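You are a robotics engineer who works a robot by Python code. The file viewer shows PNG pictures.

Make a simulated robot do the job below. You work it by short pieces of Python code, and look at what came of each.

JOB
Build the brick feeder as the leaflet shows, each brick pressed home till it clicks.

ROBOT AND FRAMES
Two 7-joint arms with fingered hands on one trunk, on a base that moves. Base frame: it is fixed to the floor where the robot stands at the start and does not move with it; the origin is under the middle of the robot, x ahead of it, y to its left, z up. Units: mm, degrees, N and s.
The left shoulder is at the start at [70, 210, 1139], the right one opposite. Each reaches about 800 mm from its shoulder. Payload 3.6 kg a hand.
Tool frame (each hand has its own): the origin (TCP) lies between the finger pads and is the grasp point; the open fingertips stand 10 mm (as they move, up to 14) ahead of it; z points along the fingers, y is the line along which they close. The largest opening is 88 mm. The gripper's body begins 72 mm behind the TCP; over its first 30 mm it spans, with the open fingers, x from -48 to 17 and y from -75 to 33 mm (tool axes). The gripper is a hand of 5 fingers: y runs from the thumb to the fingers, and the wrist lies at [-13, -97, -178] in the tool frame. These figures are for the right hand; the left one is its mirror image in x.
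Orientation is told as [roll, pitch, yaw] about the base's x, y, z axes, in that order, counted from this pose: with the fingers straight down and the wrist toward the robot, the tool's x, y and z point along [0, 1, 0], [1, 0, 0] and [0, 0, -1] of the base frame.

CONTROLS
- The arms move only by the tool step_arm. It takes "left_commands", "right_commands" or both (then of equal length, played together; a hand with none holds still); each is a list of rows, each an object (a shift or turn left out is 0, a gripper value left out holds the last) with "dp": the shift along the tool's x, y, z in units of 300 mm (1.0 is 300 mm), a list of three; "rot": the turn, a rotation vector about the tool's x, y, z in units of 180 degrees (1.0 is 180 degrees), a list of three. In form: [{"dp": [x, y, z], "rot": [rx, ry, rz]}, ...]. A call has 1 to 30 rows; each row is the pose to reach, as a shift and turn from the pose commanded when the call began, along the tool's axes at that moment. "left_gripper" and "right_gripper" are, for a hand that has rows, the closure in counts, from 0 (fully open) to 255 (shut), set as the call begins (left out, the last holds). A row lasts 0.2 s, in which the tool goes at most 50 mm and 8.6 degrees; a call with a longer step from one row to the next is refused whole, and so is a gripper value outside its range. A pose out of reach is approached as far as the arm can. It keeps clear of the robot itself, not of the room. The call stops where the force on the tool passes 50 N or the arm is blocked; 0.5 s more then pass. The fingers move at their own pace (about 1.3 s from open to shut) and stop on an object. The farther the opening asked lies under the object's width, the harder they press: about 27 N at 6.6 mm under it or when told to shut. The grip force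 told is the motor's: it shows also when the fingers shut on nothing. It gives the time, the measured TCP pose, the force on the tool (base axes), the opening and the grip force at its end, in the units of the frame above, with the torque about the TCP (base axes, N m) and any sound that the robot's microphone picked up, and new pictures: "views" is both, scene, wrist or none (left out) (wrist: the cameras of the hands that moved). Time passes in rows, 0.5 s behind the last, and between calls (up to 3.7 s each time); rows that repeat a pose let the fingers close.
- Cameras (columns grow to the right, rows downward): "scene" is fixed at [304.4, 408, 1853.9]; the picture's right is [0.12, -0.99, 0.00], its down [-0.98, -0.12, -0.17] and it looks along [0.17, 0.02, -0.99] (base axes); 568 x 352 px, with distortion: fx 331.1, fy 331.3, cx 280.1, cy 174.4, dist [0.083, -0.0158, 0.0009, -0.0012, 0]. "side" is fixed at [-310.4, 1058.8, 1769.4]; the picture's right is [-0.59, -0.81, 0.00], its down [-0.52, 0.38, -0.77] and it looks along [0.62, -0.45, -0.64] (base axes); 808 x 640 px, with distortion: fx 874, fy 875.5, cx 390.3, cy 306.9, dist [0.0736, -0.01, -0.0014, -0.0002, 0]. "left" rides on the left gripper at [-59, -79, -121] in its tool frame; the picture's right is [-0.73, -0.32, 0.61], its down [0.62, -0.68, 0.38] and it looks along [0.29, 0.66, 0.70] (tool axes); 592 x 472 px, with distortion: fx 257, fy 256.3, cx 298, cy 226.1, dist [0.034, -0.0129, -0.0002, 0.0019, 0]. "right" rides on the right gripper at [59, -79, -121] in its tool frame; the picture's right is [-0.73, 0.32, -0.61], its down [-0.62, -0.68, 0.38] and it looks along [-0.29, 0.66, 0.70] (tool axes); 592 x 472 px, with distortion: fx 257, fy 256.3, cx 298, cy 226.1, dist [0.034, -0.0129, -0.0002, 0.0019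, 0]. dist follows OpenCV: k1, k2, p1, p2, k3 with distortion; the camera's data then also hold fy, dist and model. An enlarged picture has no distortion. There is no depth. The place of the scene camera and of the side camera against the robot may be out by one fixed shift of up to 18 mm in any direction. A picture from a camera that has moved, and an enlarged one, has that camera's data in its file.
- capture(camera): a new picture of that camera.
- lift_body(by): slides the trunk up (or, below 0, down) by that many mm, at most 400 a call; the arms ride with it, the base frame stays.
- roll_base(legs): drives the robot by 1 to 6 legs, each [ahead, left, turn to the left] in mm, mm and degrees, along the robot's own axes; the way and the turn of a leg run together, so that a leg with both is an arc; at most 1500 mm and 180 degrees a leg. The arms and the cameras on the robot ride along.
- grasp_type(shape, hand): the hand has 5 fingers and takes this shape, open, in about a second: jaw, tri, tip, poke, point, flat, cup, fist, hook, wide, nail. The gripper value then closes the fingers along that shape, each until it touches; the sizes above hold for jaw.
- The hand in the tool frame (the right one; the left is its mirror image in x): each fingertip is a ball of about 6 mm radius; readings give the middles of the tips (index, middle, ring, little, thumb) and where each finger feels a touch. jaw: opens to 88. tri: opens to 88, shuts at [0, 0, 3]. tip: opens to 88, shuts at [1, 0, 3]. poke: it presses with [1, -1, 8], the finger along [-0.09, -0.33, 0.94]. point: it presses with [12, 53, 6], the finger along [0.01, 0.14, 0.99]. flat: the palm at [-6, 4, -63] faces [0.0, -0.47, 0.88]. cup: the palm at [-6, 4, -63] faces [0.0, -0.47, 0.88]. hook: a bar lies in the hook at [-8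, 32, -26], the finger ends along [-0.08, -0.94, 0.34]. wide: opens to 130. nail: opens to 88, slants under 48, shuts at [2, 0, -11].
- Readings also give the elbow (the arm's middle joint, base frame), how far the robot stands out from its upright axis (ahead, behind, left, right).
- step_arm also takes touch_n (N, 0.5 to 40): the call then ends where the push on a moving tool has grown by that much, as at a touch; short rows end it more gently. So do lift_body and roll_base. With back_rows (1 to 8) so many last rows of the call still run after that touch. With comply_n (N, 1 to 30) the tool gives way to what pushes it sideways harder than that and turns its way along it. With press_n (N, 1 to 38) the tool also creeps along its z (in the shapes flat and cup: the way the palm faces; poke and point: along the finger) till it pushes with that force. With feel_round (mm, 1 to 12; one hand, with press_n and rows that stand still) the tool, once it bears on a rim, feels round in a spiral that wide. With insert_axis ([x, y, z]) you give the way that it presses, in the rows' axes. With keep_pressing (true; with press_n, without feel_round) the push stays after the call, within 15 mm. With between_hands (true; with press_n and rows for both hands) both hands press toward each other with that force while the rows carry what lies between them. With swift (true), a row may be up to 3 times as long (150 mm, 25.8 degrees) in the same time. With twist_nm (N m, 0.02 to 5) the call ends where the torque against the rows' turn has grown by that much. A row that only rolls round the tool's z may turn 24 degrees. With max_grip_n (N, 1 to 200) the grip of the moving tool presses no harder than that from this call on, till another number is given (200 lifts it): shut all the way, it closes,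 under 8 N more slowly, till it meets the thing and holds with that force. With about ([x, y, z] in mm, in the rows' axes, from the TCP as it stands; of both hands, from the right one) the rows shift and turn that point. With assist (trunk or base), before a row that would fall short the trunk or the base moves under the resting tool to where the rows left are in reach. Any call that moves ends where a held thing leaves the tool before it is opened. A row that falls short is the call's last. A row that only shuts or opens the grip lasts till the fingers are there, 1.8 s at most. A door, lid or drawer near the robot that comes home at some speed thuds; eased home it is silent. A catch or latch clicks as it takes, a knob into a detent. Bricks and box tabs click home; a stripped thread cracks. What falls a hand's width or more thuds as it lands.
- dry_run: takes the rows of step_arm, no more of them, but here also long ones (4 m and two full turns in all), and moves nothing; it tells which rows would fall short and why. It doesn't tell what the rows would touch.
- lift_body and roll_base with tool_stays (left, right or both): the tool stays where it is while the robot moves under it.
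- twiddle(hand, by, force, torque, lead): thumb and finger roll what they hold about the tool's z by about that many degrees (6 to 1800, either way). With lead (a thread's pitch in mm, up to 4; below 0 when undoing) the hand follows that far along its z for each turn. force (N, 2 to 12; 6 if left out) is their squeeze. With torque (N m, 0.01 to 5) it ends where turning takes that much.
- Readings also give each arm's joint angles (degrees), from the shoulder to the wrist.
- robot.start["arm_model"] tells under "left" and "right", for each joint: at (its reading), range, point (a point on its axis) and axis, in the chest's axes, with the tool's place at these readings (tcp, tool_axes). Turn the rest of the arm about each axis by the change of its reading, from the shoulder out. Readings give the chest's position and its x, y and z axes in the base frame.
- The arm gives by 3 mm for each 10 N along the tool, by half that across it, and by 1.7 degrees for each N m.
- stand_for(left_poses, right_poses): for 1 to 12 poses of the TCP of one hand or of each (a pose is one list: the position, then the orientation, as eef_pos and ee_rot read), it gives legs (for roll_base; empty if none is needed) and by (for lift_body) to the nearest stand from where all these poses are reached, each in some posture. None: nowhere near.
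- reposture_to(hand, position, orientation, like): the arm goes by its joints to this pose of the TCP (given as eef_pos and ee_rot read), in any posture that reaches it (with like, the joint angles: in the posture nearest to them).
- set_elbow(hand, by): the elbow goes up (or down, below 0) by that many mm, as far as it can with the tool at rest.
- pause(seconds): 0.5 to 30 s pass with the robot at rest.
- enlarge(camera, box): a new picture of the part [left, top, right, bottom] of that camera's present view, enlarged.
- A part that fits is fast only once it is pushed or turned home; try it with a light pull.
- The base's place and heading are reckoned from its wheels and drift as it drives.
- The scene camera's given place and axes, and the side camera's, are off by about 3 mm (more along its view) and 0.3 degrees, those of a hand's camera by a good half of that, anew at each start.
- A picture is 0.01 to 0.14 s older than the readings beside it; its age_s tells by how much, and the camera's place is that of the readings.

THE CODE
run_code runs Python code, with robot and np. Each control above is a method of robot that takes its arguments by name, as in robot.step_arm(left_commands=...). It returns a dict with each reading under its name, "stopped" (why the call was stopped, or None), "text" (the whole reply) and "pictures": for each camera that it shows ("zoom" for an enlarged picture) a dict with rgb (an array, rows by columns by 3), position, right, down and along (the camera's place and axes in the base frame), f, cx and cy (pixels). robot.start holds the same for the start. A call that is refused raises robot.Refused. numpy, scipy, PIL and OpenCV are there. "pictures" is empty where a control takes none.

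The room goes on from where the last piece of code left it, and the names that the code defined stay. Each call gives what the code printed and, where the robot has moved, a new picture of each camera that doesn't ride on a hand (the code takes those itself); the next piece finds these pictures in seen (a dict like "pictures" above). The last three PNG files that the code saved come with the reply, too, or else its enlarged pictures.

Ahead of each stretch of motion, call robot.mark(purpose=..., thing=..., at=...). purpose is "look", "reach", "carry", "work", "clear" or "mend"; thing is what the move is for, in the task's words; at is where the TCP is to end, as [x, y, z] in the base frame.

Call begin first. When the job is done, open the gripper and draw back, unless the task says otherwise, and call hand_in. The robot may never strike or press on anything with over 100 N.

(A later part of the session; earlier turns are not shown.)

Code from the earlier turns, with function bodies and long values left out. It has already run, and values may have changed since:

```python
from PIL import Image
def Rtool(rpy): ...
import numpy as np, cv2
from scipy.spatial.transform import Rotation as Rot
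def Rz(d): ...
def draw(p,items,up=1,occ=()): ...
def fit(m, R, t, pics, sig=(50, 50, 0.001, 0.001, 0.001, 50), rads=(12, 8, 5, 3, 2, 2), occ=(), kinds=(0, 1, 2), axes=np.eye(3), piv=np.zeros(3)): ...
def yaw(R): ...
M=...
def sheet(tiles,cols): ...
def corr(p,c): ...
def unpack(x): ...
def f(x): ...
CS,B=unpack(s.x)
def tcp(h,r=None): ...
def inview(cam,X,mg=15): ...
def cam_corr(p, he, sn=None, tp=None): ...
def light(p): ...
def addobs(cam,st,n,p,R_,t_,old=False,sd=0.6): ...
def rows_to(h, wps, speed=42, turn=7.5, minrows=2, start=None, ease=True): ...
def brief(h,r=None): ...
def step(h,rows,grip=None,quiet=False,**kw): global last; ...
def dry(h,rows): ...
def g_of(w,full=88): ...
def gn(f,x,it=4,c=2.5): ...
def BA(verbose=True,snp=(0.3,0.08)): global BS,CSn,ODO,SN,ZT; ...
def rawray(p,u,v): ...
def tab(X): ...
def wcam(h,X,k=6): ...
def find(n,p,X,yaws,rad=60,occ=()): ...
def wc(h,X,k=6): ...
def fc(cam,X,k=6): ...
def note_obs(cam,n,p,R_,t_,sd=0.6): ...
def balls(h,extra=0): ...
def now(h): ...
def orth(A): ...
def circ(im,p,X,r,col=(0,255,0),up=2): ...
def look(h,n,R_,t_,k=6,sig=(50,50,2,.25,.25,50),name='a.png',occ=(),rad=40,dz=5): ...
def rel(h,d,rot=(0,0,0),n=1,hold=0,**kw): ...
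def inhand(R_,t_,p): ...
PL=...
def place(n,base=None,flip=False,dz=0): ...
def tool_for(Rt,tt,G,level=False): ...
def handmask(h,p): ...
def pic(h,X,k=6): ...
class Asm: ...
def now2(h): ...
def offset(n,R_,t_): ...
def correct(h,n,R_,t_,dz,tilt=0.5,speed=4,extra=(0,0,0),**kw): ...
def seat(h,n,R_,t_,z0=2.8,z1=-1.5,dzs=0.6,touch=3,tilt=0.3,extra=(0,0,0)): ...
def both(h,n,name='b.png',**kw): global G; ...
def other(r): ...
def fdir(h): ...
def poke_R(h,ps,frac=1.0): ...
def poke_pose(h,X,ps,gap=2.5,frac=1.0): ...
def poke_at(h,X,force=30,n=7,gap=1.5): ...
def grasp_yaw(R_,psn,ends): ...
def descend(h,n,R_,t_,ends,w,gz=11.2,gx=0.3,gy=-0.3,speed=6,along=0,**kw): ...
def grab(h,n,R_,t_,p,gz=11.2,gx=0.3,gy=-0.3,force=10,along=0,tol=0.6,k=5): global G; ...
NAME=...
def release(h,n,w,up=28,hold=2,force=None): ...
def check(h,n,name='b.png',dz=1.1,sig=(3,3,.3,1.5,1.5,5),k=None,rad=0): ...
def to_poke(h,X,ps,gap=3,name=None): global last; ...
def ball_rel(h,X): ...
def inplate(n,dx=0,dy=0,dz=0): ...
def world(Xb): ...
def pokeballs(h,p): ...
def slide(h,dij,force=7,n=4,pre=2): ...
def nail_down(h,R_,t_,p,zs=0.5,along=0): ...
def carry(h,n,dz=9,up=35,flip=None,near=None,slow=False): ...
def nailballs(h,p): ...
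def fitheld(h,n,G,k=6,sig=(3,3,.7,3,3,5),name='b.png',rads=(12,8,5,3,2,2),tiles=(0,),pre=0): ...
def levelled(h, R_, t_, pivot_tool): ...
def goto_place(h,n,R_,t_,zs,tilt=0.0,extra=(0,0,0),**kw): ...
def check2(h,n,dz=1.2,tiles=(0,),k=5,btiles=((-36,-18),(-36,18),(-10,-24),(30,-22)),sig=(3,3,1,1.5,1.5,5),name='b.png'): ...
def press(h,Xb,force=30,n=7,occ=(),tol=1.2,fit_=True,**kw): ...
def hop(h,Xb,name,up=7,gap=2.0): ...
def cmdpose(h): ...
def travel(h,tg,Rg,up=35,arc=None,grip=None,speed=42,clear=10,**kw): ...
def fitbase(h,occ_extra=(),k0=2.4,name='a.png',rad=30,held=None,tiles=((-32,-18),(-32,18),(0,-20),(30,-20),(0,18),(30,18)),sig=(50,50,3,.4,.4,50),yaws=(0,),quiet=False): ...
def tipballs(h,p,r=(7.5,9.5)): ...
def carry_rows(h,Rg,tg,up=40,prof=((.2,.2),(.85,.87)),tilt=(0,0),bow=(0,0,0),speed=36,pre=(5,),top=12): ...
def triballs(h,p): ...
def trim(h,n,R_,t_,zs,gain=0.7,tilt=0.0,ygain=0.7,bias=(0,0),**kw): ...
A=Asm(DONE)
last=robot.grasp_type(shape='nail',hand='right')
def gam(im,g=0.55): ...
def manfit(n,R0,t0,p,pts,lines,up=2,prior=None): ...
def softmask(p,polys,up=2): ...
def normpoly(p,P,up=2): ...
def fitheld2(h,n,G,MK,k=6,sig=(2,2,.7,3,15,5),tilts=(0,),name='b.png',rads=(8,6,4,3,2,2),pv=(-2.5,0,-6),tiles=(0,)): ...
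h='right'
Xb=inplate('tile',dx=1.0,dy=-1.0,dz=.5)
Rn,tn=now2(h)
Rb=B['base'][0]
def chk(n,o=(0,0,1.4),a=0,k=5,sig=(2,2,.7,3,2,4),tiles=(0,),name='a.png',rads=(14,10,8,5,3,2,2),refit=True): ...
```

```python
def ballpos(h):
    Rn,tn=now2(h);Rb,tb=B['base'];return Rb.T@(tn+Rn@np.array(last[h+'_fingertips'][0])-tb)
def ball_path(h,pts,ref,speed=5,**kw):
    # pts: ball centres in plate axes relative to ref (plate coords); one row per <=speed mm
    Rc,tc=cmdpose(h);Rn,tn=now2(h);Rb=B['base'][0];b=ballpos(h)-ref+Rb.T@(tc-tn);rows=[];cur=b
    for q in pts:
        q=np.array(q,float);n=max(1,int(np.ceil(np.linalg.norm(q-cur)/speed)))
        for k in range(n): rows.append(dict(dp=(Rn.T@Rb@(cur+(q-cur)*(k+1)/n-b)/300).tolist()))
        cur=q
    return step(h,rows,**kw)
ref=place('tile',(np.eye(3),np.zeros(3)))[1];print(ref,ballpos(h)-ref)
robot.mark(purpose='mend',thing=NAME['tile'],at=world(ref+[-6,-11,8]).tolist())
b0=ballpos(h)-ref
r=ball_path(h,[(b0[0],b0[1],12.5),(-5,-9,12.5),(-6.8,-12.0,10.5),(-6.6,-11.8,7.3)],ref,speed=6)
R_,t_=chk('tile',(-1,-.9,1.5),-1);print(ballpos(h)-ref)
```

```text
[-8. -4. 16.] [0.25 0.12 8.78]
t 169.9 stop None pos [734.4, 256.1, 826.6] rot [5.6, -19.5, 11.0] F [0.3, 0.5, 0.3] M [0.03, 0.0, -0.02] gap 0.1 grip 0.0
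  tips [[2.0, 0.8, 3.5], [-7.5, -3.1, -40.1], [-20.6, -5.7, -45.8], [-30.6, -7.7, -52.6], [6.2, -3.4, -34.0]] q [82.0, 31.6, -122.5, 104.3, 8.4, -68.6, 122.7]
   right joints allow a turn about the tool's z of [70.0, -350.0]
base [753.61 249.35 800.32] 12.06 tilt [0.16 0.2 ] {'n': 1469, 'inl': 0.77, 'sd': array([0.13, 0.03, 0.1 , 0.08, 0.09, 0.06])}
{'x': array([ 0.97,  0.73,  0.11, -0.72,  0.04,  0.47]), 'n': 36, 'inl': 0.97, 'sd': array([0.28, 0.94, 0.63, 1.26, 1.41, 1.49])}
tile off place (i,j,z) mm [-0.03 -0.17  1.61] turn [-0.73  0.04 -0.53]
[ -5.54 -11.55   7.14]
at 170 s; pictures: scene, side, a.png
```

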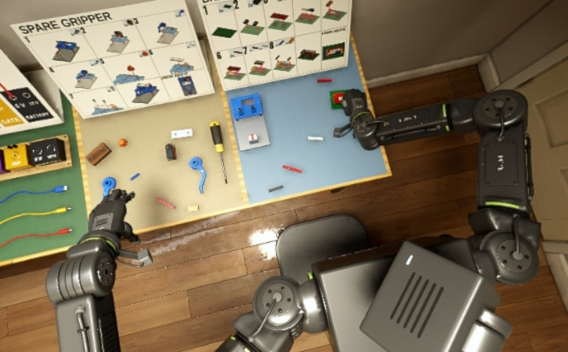

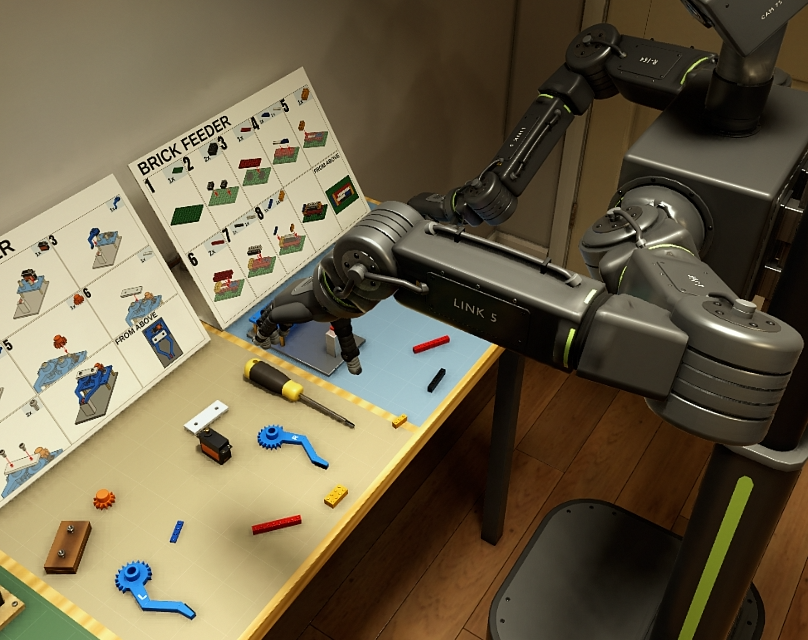

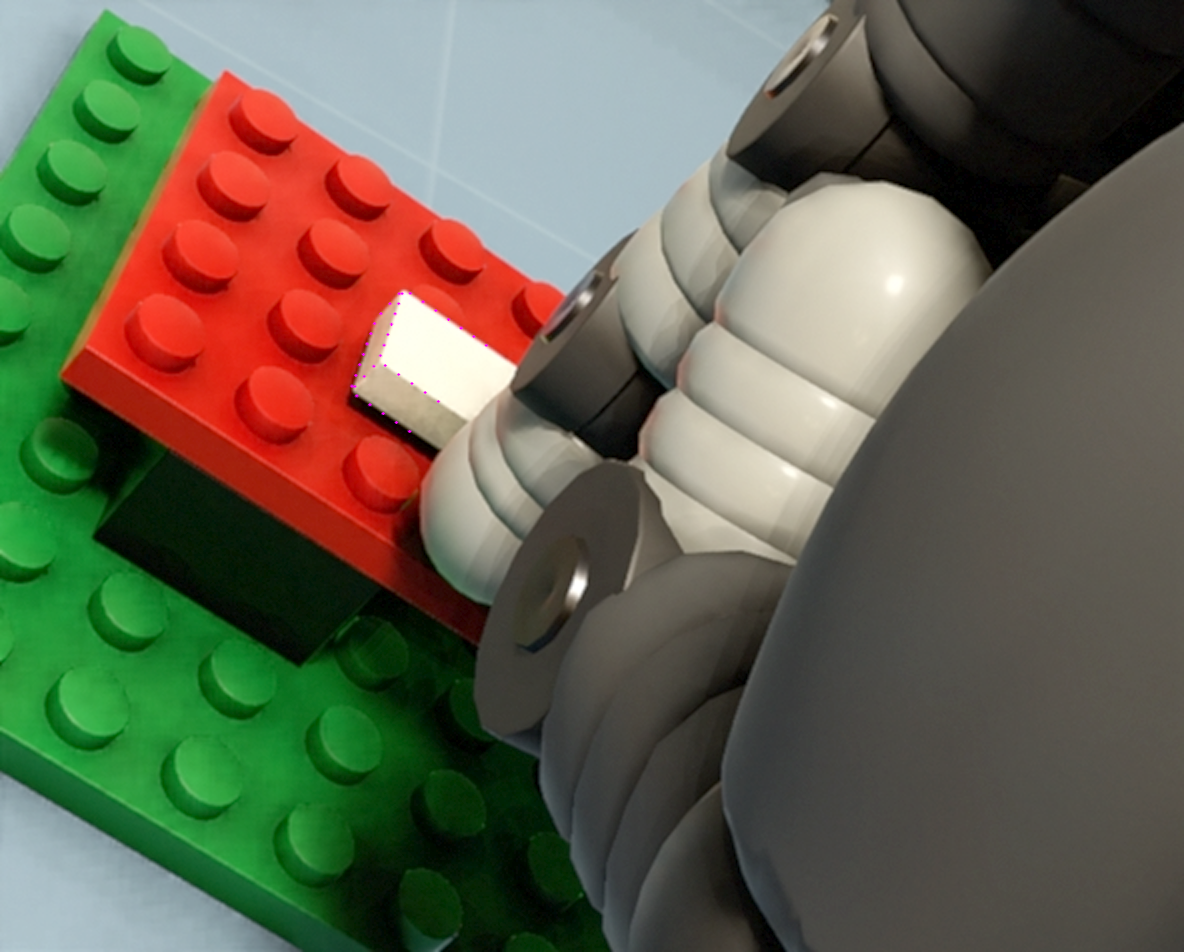

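```python
robot.mark(purpose='work',thing=NAME['tile'],at=world(ref+[0,0,9]).tolist())
r=ball_path(h,[(-5.5,-11.5,12.5),(-0.5,-1,13),(0,0,11)],ref,speed=6,quiet=True)
R_,t_=chk('tile',(0,-.2,1.5),-.5);print(ballpos(h)-ref)
```

```text
base [754.18 249.16 801.37] 11.93 tilt [0.23 0.12] {'n': 1762, 'inl': 0.75, 'sd': array([0.08, 0.02, 0.07, 0.06, 0.08, 0.06])}
{'x': array([ 0.01,  0.29, -0.05, -0.71,  0.06,  0.38]), 'n': 49, 'inl': 0.94, 'sd': array([0.23, 0.79, 0.63, 1.03, 1.17, 1.27])}
tile off place (i,j,z) mm [0.01 0.09 1.45] turn [-0.71  0.06 -0.12]
[-0.28 -0.01  9.3 ]
at 171 s; pictures: scene, side, a.png
```

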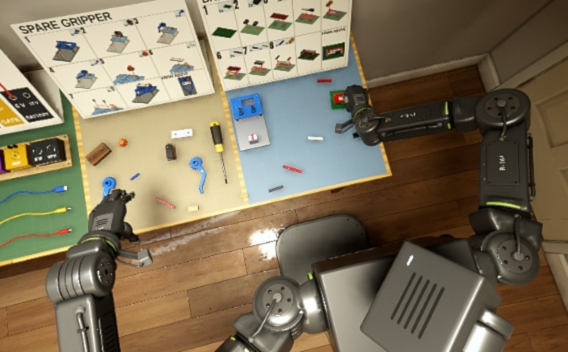

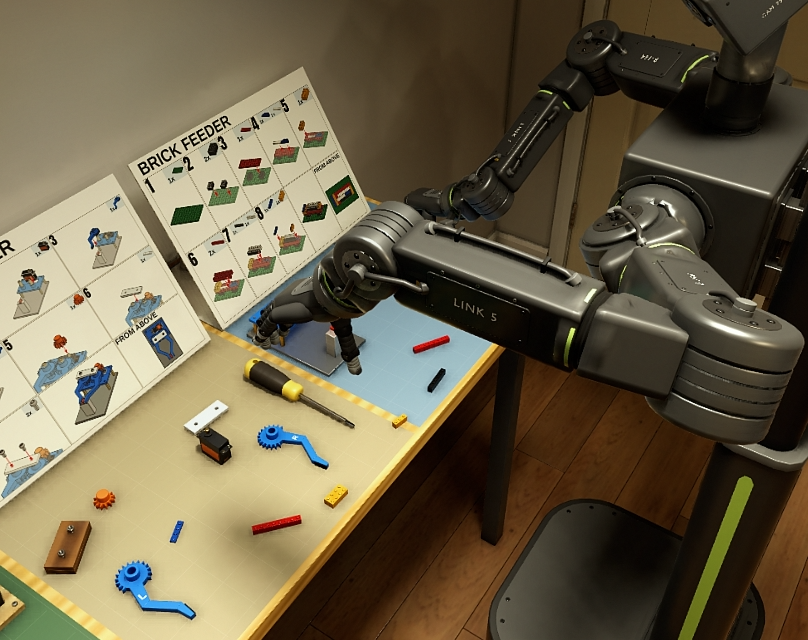

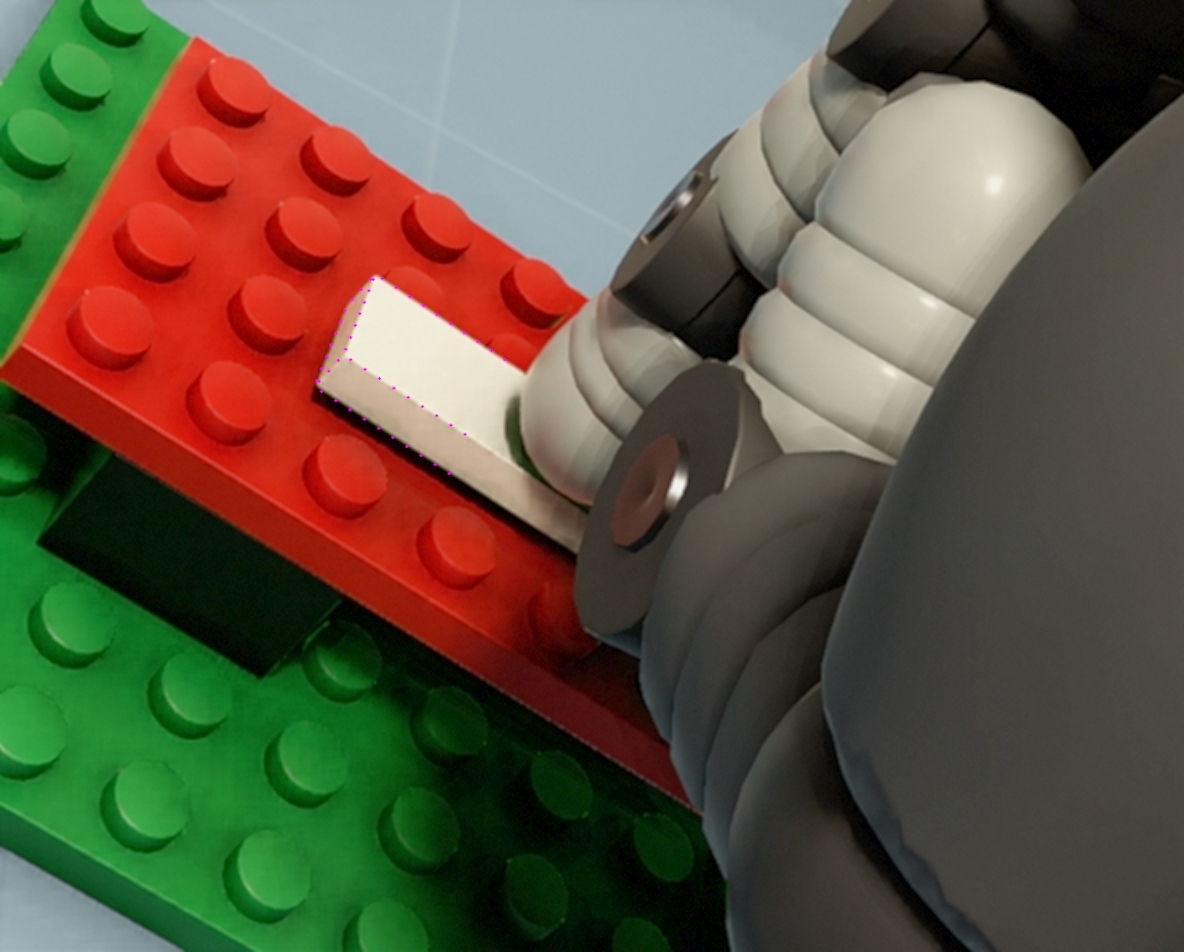

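```python
r=rel(h,[0,0,0],n=7,press_n=30);other(r)
R_,t_=chk('tile',(0,0,.3),0)
```

```text
t 172.8 stop None pos [746.2, 252.8, 824.3] rot [5.8, -20.6, 10.9] F [-1.9, -1.1, 29.4] M [0.02, -0.15, -0.01] gap 0.1 grip 0.2
  tips [[1.4, 1.7, 2.5], [-7.5, -3.1, -40.1], [-20.6, -5.7, -45.8], [-30.6, -7.7, -52.6], [6.2, -3.4, -34.0]] q [81.3, 31.6, -122.5, 101.1, 6.9, -66.0, 123.1]
   left_mean force [0.06, 0.05, -0.03]
   right_mean force [-0.61, -0.35, 19.36]
   right_touch [[-1.5, 3.2, 7.6], None, None, None, None]
   right joints allow a turn about the tool's z of [70.0, -350.0]
[]
base [754.6  249.56 800.93] 11.95 tilt [0.08 0.31] {'n': 1649, 'inl': 0.72, 'sd': array([0.09, 0.02, 0.07, 0.06, 0.09, 0.06])}
{'x': array([ 0.12,  0.87,  0.13, -2.14,  0.06, -0.19]), 'n': 40, 'inl': 0.85, 'sd': array([0.26, 0.86, 0.63, 1.85, 1.37, 1.41])}
tile off place (i,j,z) mm [0.12 0.87 0.43] turn [-2.14  0.06 -0.19]
at 173 s; pictures: scene, side, a.png
```

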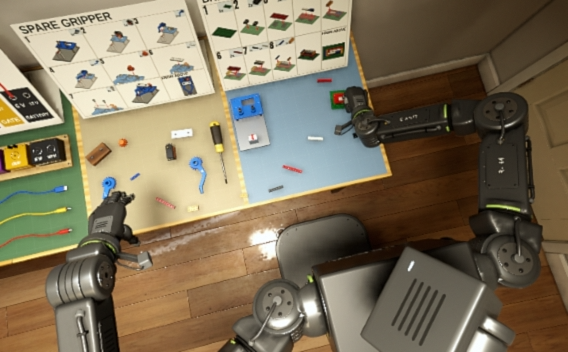

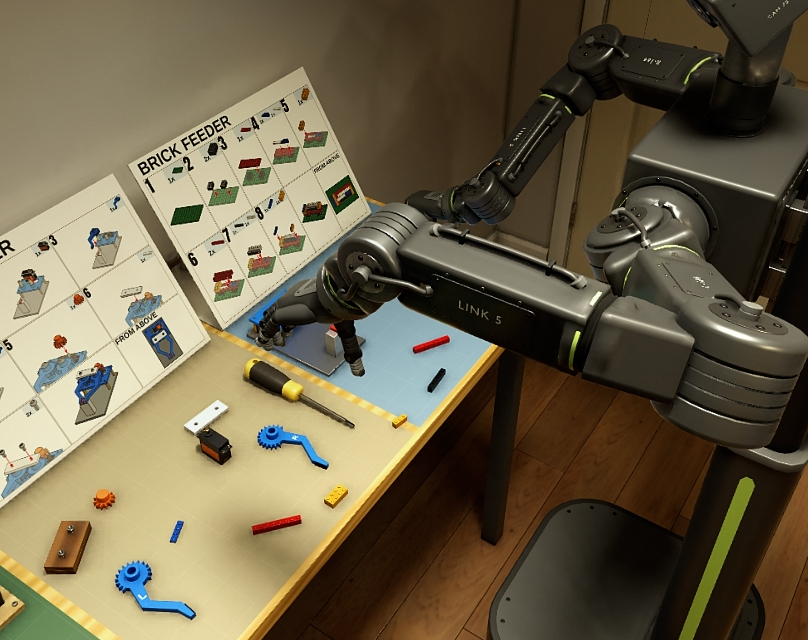

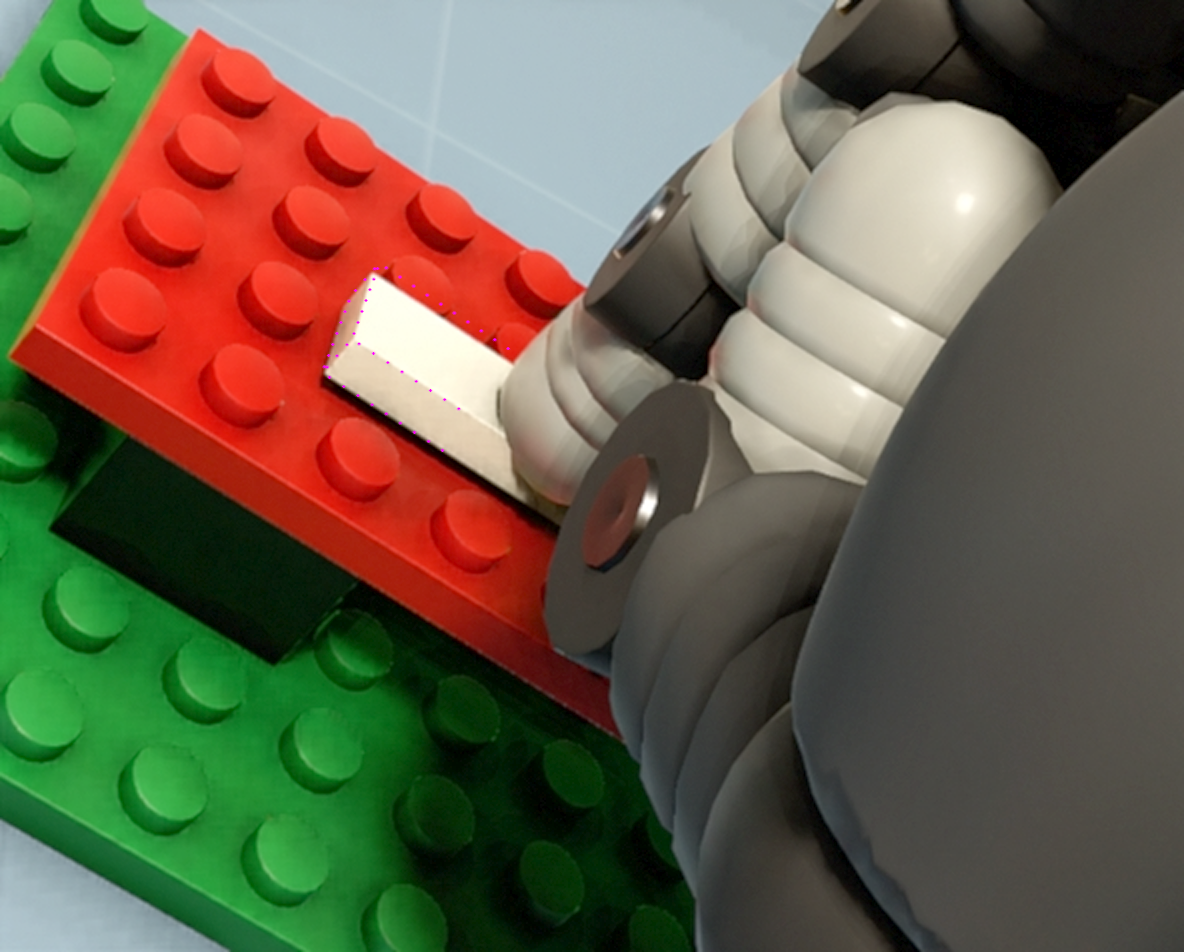

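```python
r=rel(h,[0,0,0],n=4,press_n=37);other(r)
R_,t_=chk('tile',(0,0,.6),0,sig=(1,.4,.9,6,2,2),rads=(6,4,3,2,2));print(ballpos(h)-ref)
```

```text
t 173.9 stop None pos [746.1, 252.9, 824.0] rot [5.8, -20.8, 10.8] F [-0.5, 0.2, 36.5] M [-0.02, -0.22, 0.0] gap 0.1 grip 0.1
  tips [[1.4, 1.7, 2.5], [-7.5, -3.1, -40.1], [-20.6, -5.7, -45.8], [-30.6, -7.7, -52.6], [6.2, -3.4, -34.0]] q [81.0, 31.6, -122.4, 101.0, 6.5, -66.2, 123.2]
   left_mean force [-0.35, -0.05, 0.34]
   right_mean force [-2.24, -0.36, 33.72]
   right_touch [[-2.4, 3.2, 5.8], None, None, None, None]
   right joints allow a turn about the tool's z of [70.0, -350.0]
[]
base [754.04 247.82 800.25] 11.97 tilt [-0.04  0.22] {'n': 1610, 'inl': 0.72, 'sd': array([0.09, 0.02, 0.07, 0.06, 0.09, 0.06])}
{'x': array([-0.01, -0.01, -0.22, -5.05, -0.14, -0.15]), 'n': 47, 'inl': 0.96, 'sd': array([0.14, 0.38, 0.37, 1.01, 1.12, 1.03])}
tile off place (i,j,z) mm [-0.01 -0.01  0.38] turn [-5.05 -0.14 -0.15]
[-0.22 -0.78  7.01]
at 174 s; pictures: scene, side, a.png
```

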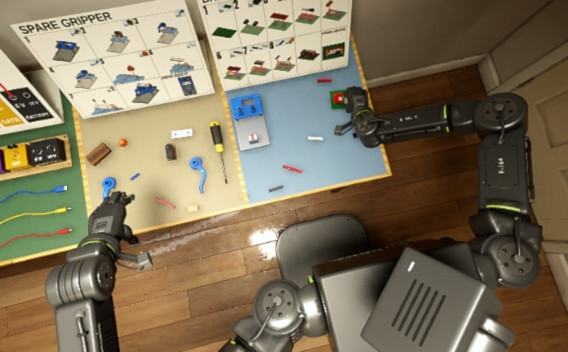

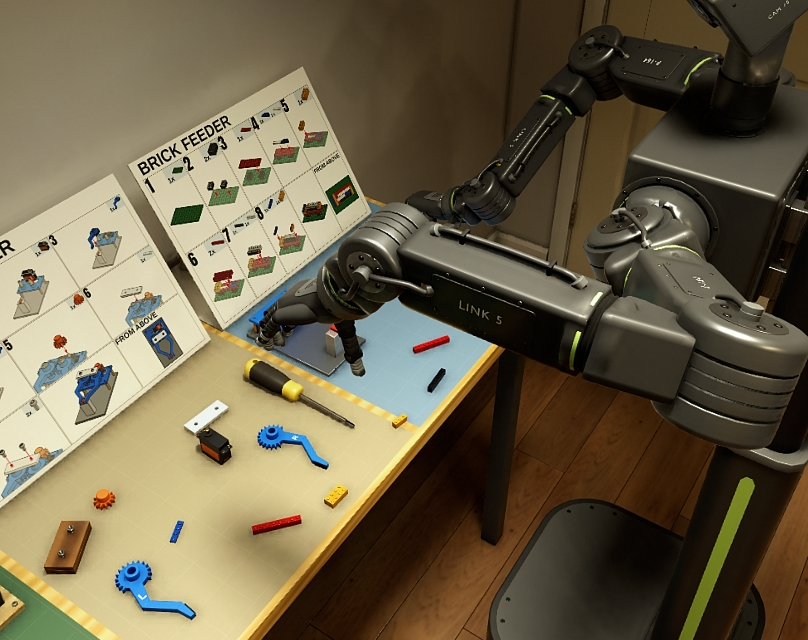

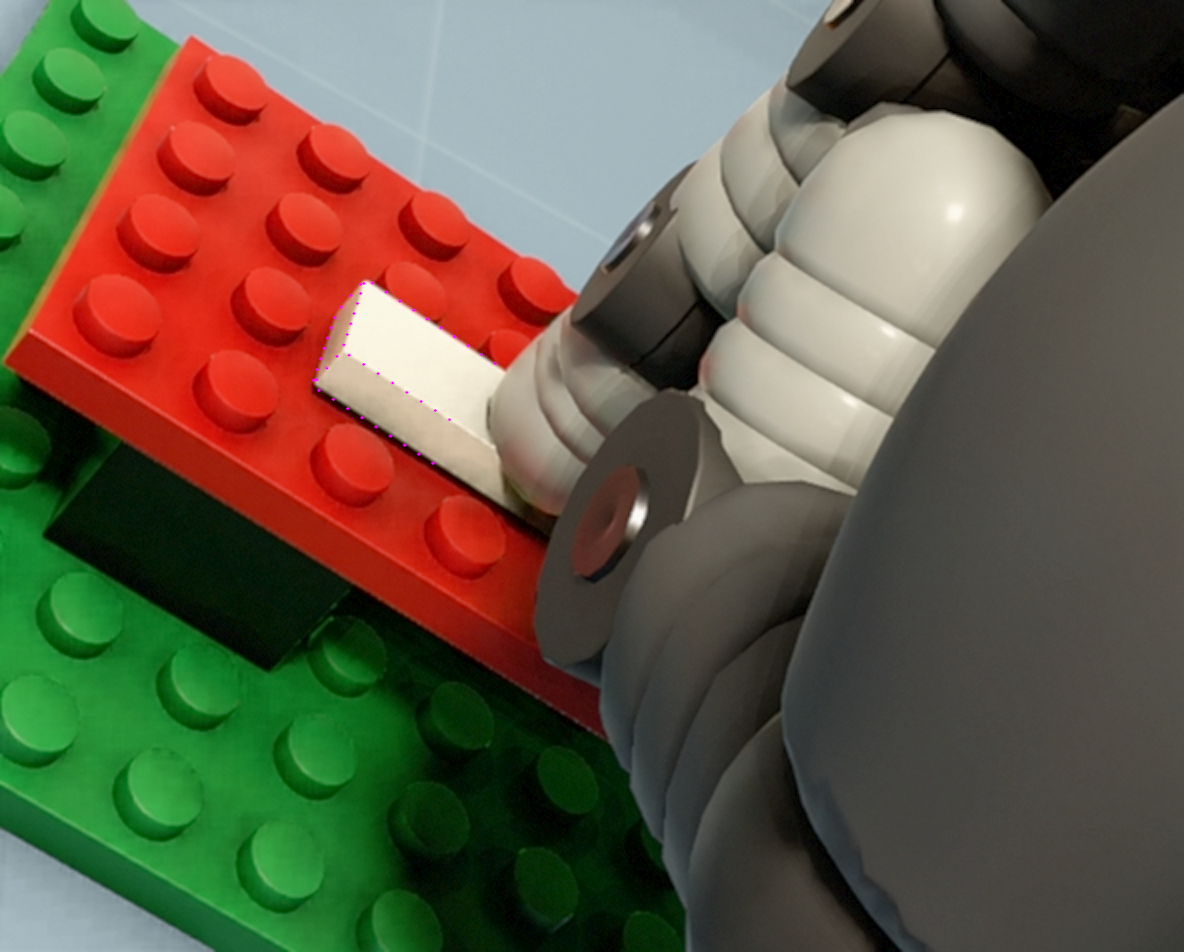

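```python
r=rel(h,[0,0,0],n=3,press_n=36,feel_round=3);other(r)
R_,t_=chk('tile',(0,0,.3),0,sig=(1,.4,.9,6,2,2),rads=(6,4,3,2,2));print(ballpos(h)-ref)
```

```text
t 182.4 stop stopped in row 3 (right hand): it sank and bears again, or is held from two sides; the commanded pose is now the measured one pos [749.4, 252.6, 824.0] rot [6.4, -21.6, 10.6] F [0.7, 0.0, 6.0] M [0.02, -0.01, 0.05] gap 0.1 grip 0.1
  tips [[1.4, 1.7, 2.5], [-7.5, -3.1, -40.1], [-20.6, -5.7, -45.8], [-30.6, -7.7, -52.6], [6.2, -3.4, -34.0]] q [79.2, 32.9, -120.1, 101.6, 4.5, -66.8, 122.0]
   left_mean force [0.04, -0.01, 0.02]
   right_mean force [-0.09, 0.3, 8.22]
   right_touch [[1.3, 0.0, 6.6], None, None, None, None]
   right joints allow a turn about the tool's z of [70.0, -350.0]
   the right tool went since the first touch [4.1, -0.6, -0.3]
   heard click
   stopped in row 3 (right hand) it sank and bears again, or is held from two sides; the commanded pose is now the measured one
['the right tool went since the first touch: [4.1, -0.6, -0.3]', 'heard: click', 'stopped in row 3 (right hand): it sank and bears again, or is held from two sides; the commanded pose is now the measured one']
base [757.16 248.27 801.19] 11.83 tilt [0.01 0.3 ] {'n': 1633, 'inl': 0.76, 'sd': array([0.09, 0.02, 0.07, 0.06, 0.09, 0.06])}
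{'x': array([-0.05, -0.01, -0.21,  0.96, -0.15, -0.17]), 'n': 47, 'inl': 0.91, 'sd': array([0.14, 0.38, 0.35, 1.03, 1.12, 1.07])}
tile off place (i,j,z) mm [-0.05 -0.01  0.09] turn [ 0.96 -0.15 -0.17]
[ 0.3  -0.31  6.65]
at 182 s; pictures: scene, side, a.png
```

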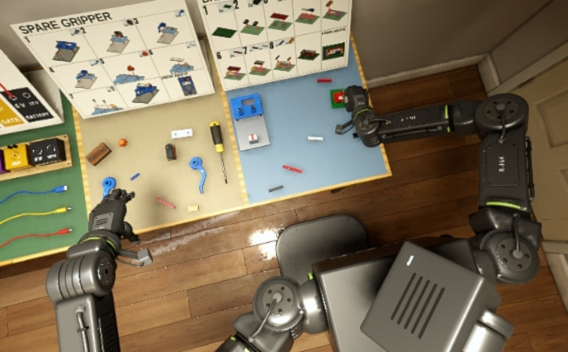

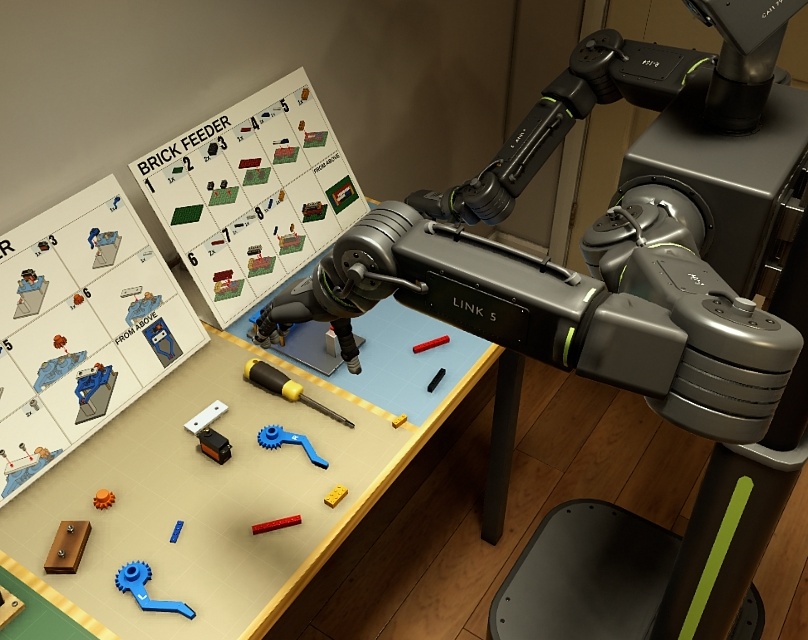

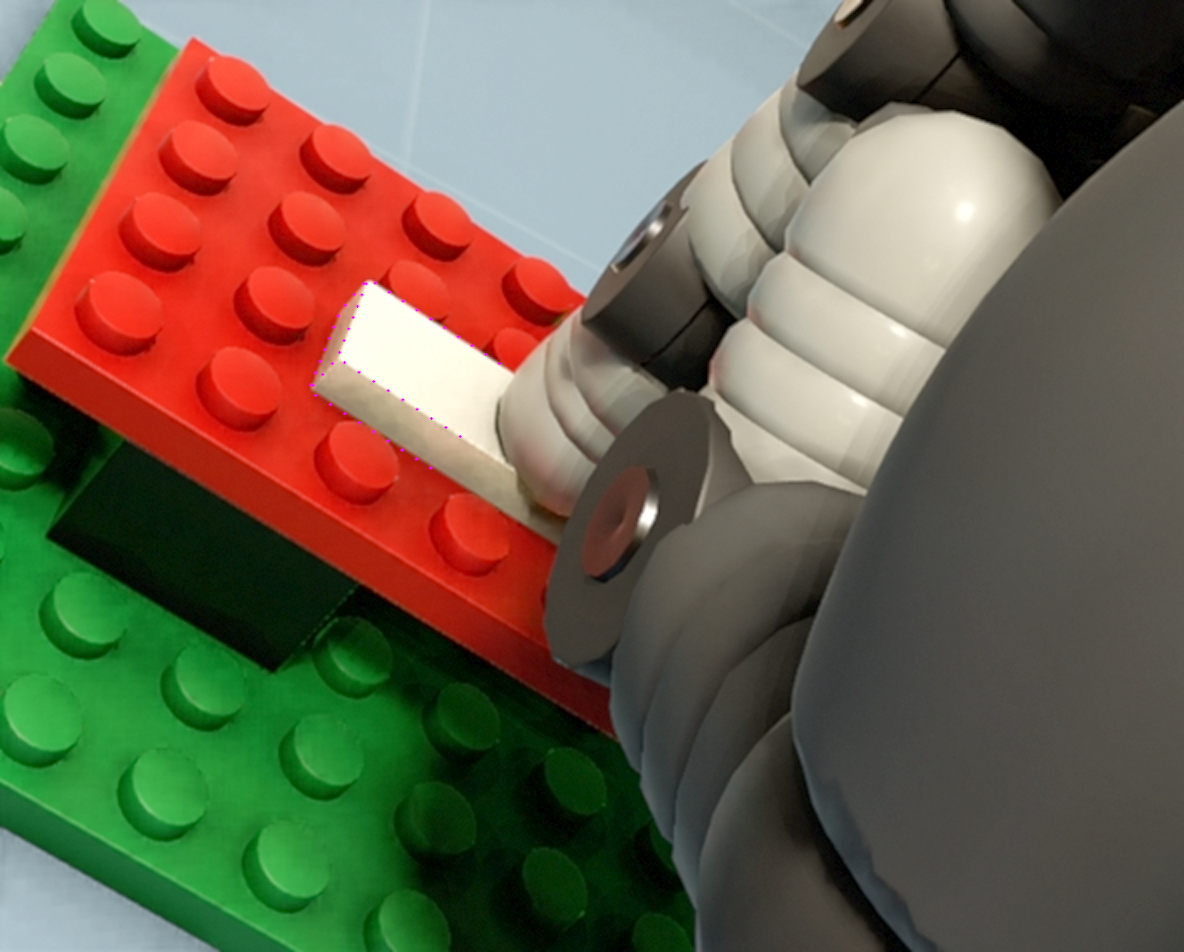

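```python
DONE=['blk1','blk2','red','slope','tile'];A=Asm(DONE)
ims=[]
for n in ['y24','r8a','r8b','b6','w6','bpl','y3']:
    R_,t_=B[n];p=fc('scene',t_,6);im=draw(p,[(M[n],R_,t_)],1);H_,W_=im.shape[:2];ims.append(im[H_//2-110:H_//2+110,W_//2-110:W_//2+110])
    print(n,t_,round(yaw(R_)+90,1))
ims.append(0*ims[0]);Image.fromarray(np.vstack([np.hstack(ims[:4]),np.hstack(ims[4:])])).resize((1320,660)).save('a.png')
brief('left'); print(last['left_elbow'] if 'left_elbow' in last else [k for k in last if 'elb' in k])
```

```text
y24 [335.11 685.57 799.12] 17.5
r8a [498.4  395.26 799.12] -9.3
r8b [341.93 773.28 799.12] -19.8
b6 [429.07 439.03 799.12] 25.5
w6 [607.03 334.31 799.12] 3.2
bpl [412.05 882.43 799.12] 45.9
y3 [393.88 535.49 799.12] 8.8
t 182.4 stop stopped in row 3 (right hand): it sank and bears again, or is held from two sides; the commanded pose is now the measured one pos [292.8, 720.5, 1126.3] rot [0.0, 0.1, 20.7] F [-0.3, -0.8, 0.3] M [-0.01, -0.02, 0.0] gap 87.6 grip 0.1
  tips [[-4.1, 48.6, 1.4], [9.4, 49.9, 2.4], [22.5, 50.0, 0.3], [36.5, 48.1, -15.4], [-0.2, -50.1, 0.6]] q [58.5, 130.6, -51.2, 123.2, 114.4, -53.2, -0.6]
   left_mean force [0.04, -0.01, 0.02]
   right_mean force [-0.09, 0.3, 8.22]
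   right_touch [[1.3, 0.0, 6.6], None, None, None, None]
   right joints allow a turn about the tool's z of [70.0, -350.0]
   the right tool went since the first touch [4.1, -0.6, -0.3]
   heard click
   stopped in row 3 (right hand) it sank and bears again, or is held from two sides; the commanded pose is now the measured one
[-66.5, 566.9, 1290.6]
at 182 s; pictures: a.png
```

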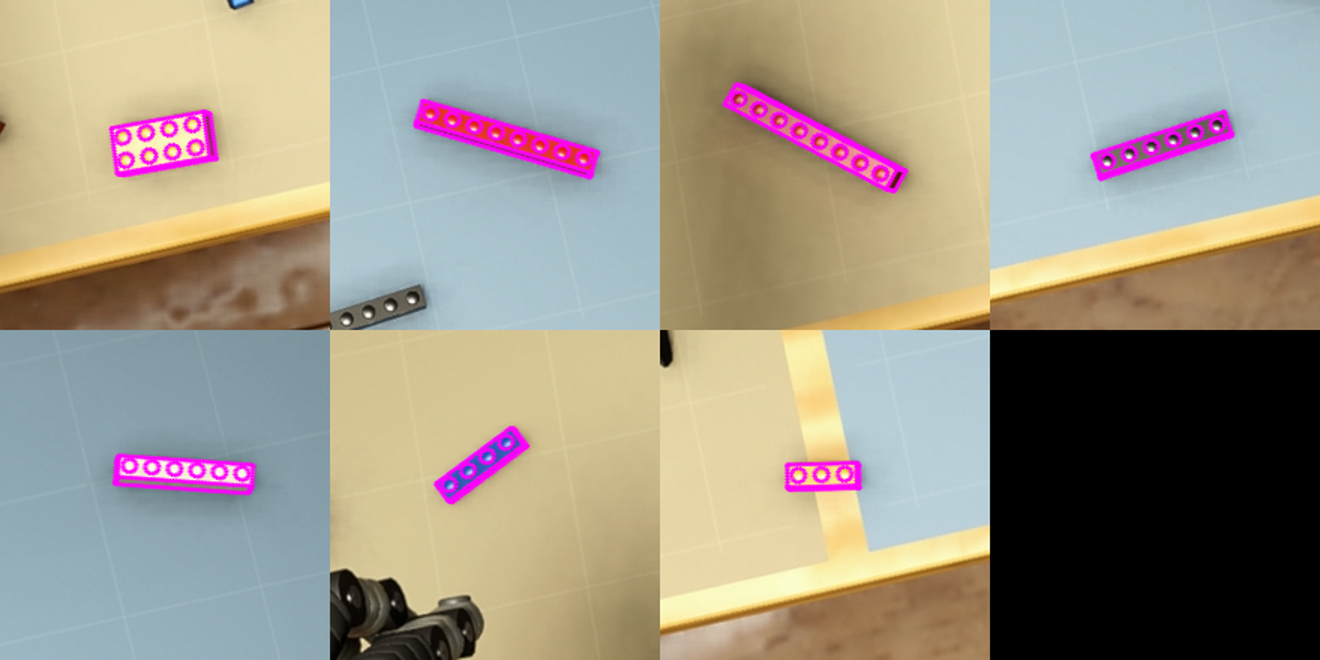

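```python
def chain(h,poses,sub=1):
    Rn,tn=now2(h);rows=[];Rp,tp=Rn,tn
    for X,ps in poses:
        Rg=Rtool([0,0,ps]) if np.isscalar(ps) else ps
        for k in range(sub):
            s_=(k+1)/sub;Rk=Rot.from_rotvec(Rot.from_matrix(Rg@Rp.T).as_rotvec()*s_).as_matrix()@Rp;tk=tp+(np.array(X,float)-tp)*s_
            rows.append(dict(dp=(Rn.T@(tk-tn)/300).tolist(),rot=(Rot.from_matrix(Rn.T@Rk).as_rotvec()/np.pi).tolist()))
        Rp,tp=Rg,np.array(X,float)
    try: r=robot.dry_run(**{h+'_commands':rows});print(r['text'][:700]);return r
    except Exception as e: print('refused',e)
S=lambda n,dz=12: place(n)[1]+[0,0,dz]
P_=lambda n,dz=12: B[n][1]+[0,0,dz]
chain('left',[(P_('y24',70),-72.5),(P_('y24'),-72.5),(P_('y24',70),-72.5),(P_('y24',70)+[100,-120,0],-45)])
chain('left',[(P_('y24',70),-72.5),(P_('y24'),-72.5),(P_('y24',70),-72.5),(S('y24',50),12),(S('y24'),12),(S('y24',50),12),(P_('r8b',70),-20),(P_('r8b'),-20)])
print({k:v for k,v in last.items() if 'chest' in k or 'trunk' in k or 'base' in k})
```

```text
every row is in reach
left fingertips at the last pose, as now bent (base frame): [[468.0, 525.0, 868.0], [479.0, 534.0, 867.0], [488.0, 544.0, 870.0], [496.0, 555.0, 886.0], [401.0, 599.0, 869.0]]
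every row is in reach
left fingertips at the last pose, as now bent (base frame): [[388.0, 750.0, 810.0], [394.0, 762.0, 809.0], [399.0, 776.0, 812.0], [401.0, 788.0, 828.0], [297.0, 788.0, 811.0]]
{'trunk travel left (down, up)': [-718.0, 222.0], 'chest position': [169.5, 165.6, 1181.4], 'chest axes': [[0.9354, 0.3536, -0.0012], [-0.3536, 0.9354, -0.0009], [0.0008, 0.0013, 1.0]]}
at 182 s; pictures: scene, side
```

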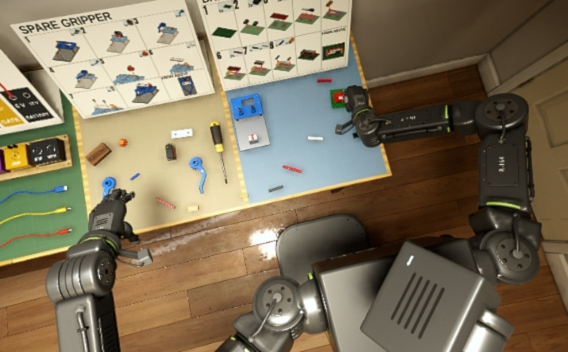

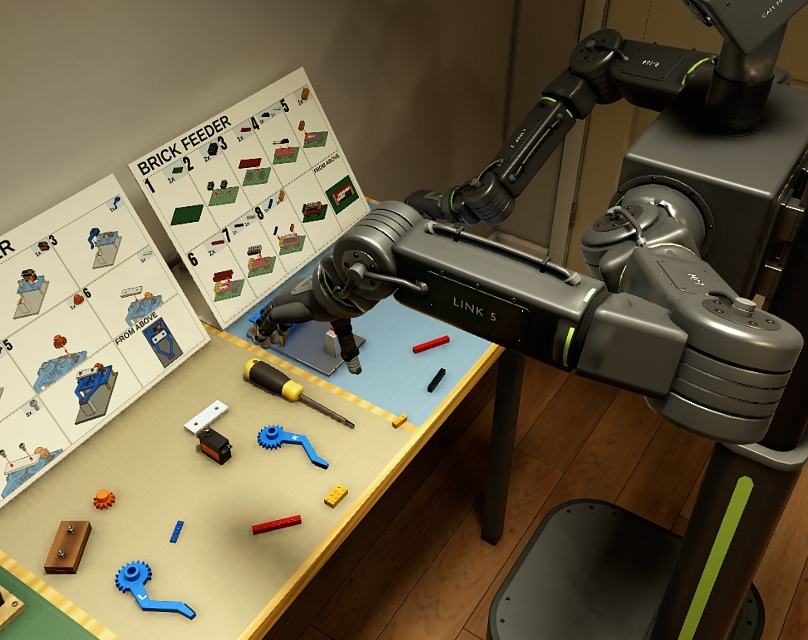

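```python
def travel_rows(h,tg,Rg,up=35,arc=None,speed=42,clear=10,bow=(0,0,0)):
    Rn,tn=cmdpose(h);ta=now2(h)[1];zc_=arc if arc is not None else max(ta[2]+up,tg[2]+5)
    z1=ta[2]-tn[2]+clear;pre=list(np.linspace(0,z1,max(1,int(np.ceil(z1/13)))+1)[1:]);t1=tn+[0,0,z1];d=(tg-tn)*[1,1,0]
    def sl(s_): return Rot.from_rotvec(Rot.from_matrix(Rg@Rn.T).as_rotvec()*s_).as_matrix()@Rn
    wps=[(t1+[0,0,max(5,(zc_-t1[2])*.6)],Rn),(np.r_[(tn+.2*d)[:2],zc_]+.6*np.array(bow),sl(.2))]
    if np.any(bow): wps.append((np.r_[(tn+.52*d)[:2],zc_]+np.array(bow),sl(.53)))
    wps+=[(np.r_[(tn+.85*d)[:2],zc_]+.45*np.array(bow),sl(.87)),(tg,Rg)]
    rows=rows_to(h,wps,start=(Rn,t1),speed=speed);off=Rn.T@[0,0,z1]/300
    return [dict(dp=(Rn.T@[0,0,z]/300).tolist()) for z in pre]+[dict(dp=(np.array(w['dp'])+off).tolist(),rot=w['rot']) for w in rows]
def two(L,R,gl=None,gr=None,lagL=0,lagR=0,**kw):
    global last
    z=dict(dp=[0,0,0]);L=[z]*lagL+L;R=[z]*lagR+R;n=max(len(L),len(R));L=L+L[-1:]*(n-len(L));R=R+R[-1:]*(n-len(R))
    d_=robot.dry_run(left_commands=L,right_commands=R)['text']
    if not d_.startswith('every row'): print(d_);raise RuntimeError('out of reach')
    a=dict(left_commands=L,right_commands=R)
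    if gl is not None:a['left_gripper']=int(round(gl))
    if gr is not None:a['right_gripper']=int(round(gr))
    print(n,'rows');last=robot.step_arm(**a,**kw);brief('left');brief('right');return last
PARK=np.array([690.,35,905]);RP=poke_R('right',20,1.0)
R=travel_rows('right',PARK,RP,up=60,clear=14)
tgL=P_('y24',58);RL=Rtool([0,0,-72.5])
Rn,tn=now2('left');L=rows_to('left',[(tgL+[-5,5,60],Rtool([0,0,-62])),(tgL,RL)],start=(Rn,tn),speed=40)
print(len(L),len(R));print(robot.dry_run(left_commands=L)['text'][:300]);print(robot.dry_run(right_commands=R)['text'][:300])
robot.mark(purpose='reach',thing=NAME['y24'],at=P_('y24',11).tolist())
last=robot.grasp_type(shape='tip',hand='left')
r=two(L,R,gl=g_of(52))
h='left'
R_,t_,p=look(h,'y24',*B['y24'],k=4)
```

```text
14 10
every row is in reach
left fingertips at the last pose, as now bent (base frame): [[347.0, 635.0, 856.0], [360.0, 638.0, 855.0], [374.0, 643.0, 858.0], [386.0, 648.0, 874.0], [322.0, 731.0, 857.0]]
every row is in reach
right fingertips at the last pose, as now bent (base frame): [[693.0, 38.0, 901.0], [680.0, 20.0, 939.0], [681.0, 5.0, 943.0], [681.0, -6.0, 947.0], [677.0, 33.0, 935.0]]
14 rows
t 187.2 stop None pos [335.9, 683.8, 855.6] rot [0.0, 0.1, -72.7] F [-0.6, 0.7, -0.2] M [0.01, -0.01, -0.05] gap 51.4 grip 0.1
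  tips [[0.0, 32.1, 4.1], [6.8, -3.2, -39.4], [20.7, -5.6, -46.1], [30.5, -6.5, -52.3], [-0.2, -32.1, 3.3]] q [63.0, 90.0, -89.6, 94.9, 128.0, -67.7, -105.2]
   left joints allow a turn about the tool's z of [20.0, -60.0]
   right joints allow a turn about the tool's z of [60.0, -20.0]
t 187.2 stop None pos [692.8, 35.7, 902.0] rot [5.8, -19.0, 18.8] F [0.0, 0.1, -0.2] M [-0.04, -0.01, 0.0] gap 0.1 grip 0.0
  tips [[2.6, 0.1, 3.4], [-7.5, -3.1, -40.1], [-20.6, -5.7, -45.8], [-30.6, -7.7, -52.6], [6.2, -3.4, -34.0]] q [91.5, 88.0, -124.3, 133.2, 1.3, -41.7, 94.8]
   left joints allow a turn about the tool's z of [20.0, -60.0]
   right joints allow a turn about the tool's z of [60.0, -20.0]
y24 [338.44 681.75 797.69] -72.24 {'x': array([ 0.76, -0.47, -1.43,  0.02, -0.04,  0.25]), 'n': 258, 'inl': 0.95, 'sd': array([0.25, 0.19, 0.54, 0.23, 0.23, 0.22])}
  tool [337.53 683.95 856.38] [  0.06  -0.01 -72.6 ] in tool [ 0.14  2.36 58.69] rel yaw 0.35
at 187 s; pictures: scene, side, a.png
```

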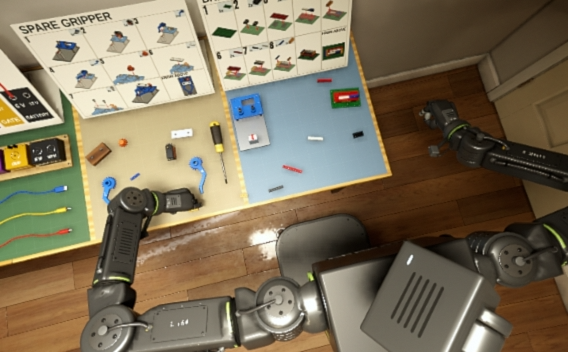

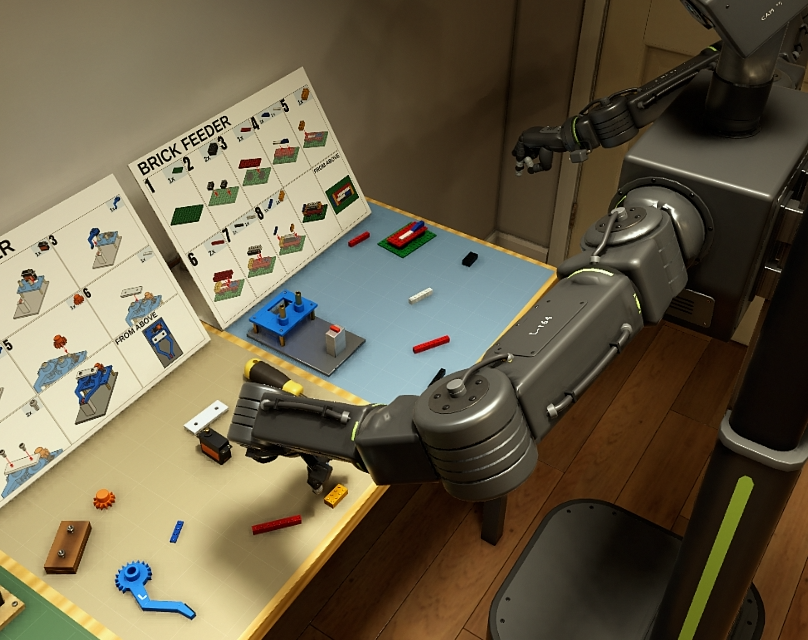

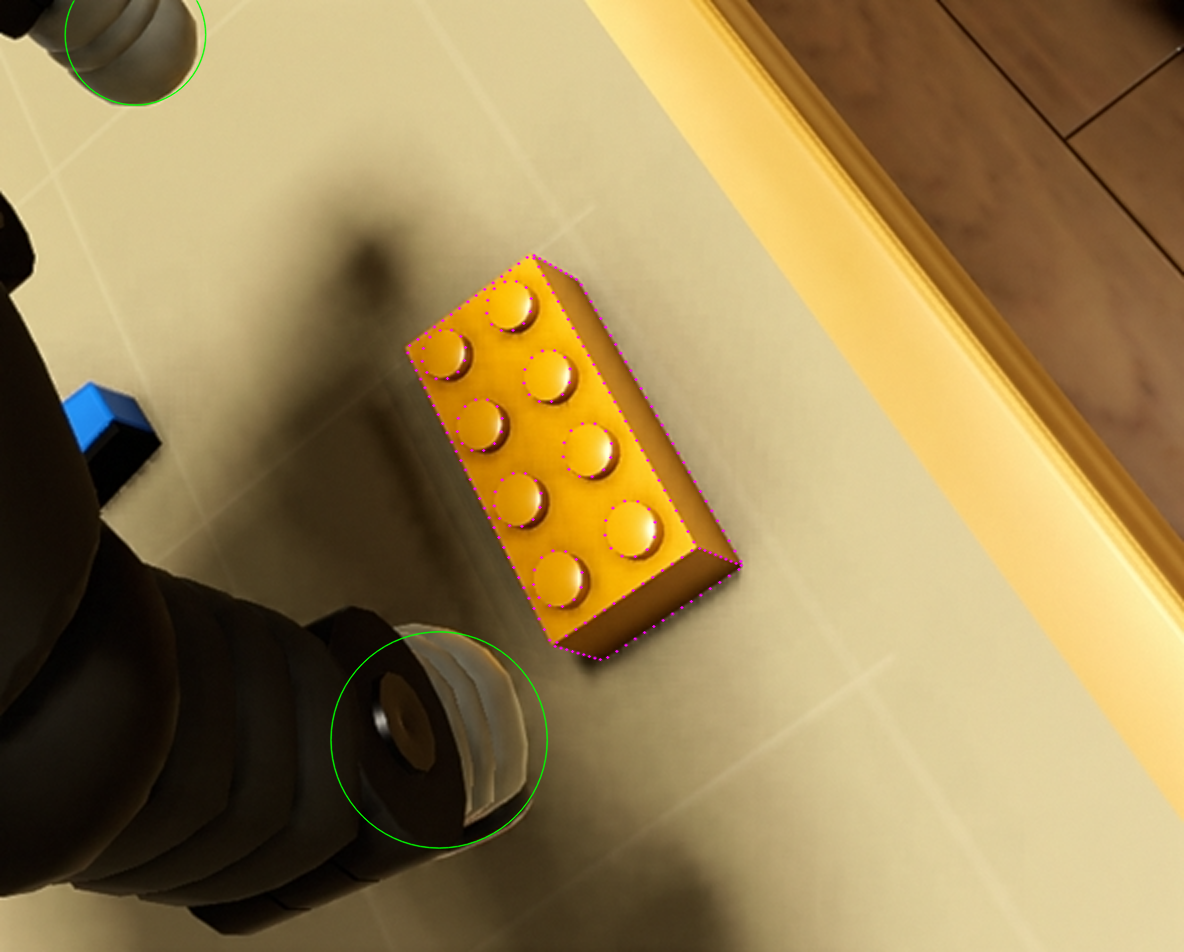

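```python
print({k:v for k,v in last.items() if 'elb' in k or 'stands' in k})
ps=fc('side',B['base'][1]+[0,0,12],6);pz=fc('scene',B['base'][1]+[0,0,12],6)
a=ps['rgb'];H_,W_=a.shape[:2];a=a[H_//2-170:H_//2+170,W_//2-230:W_//2+230]
Image.fromarray(a).resize((1380,1020),Image.BICUBIC).save('a.png')
sc=robot.capture(camera='scene')['pictures']['scene'];Image.fromarray(gam(sc['rgb'],.7)).resize((1420,880),Image.BICUBIC).save('b.png')
```

```text
{'left_elbow': [75.6, 681.0, 1166.1], 'right_elbow': [449.0, -282.1, 1161.5], 'stands out': [472.0, 267.0, 590.0, 582.0]}
at 187 s; pictures: a.png, b.png
```

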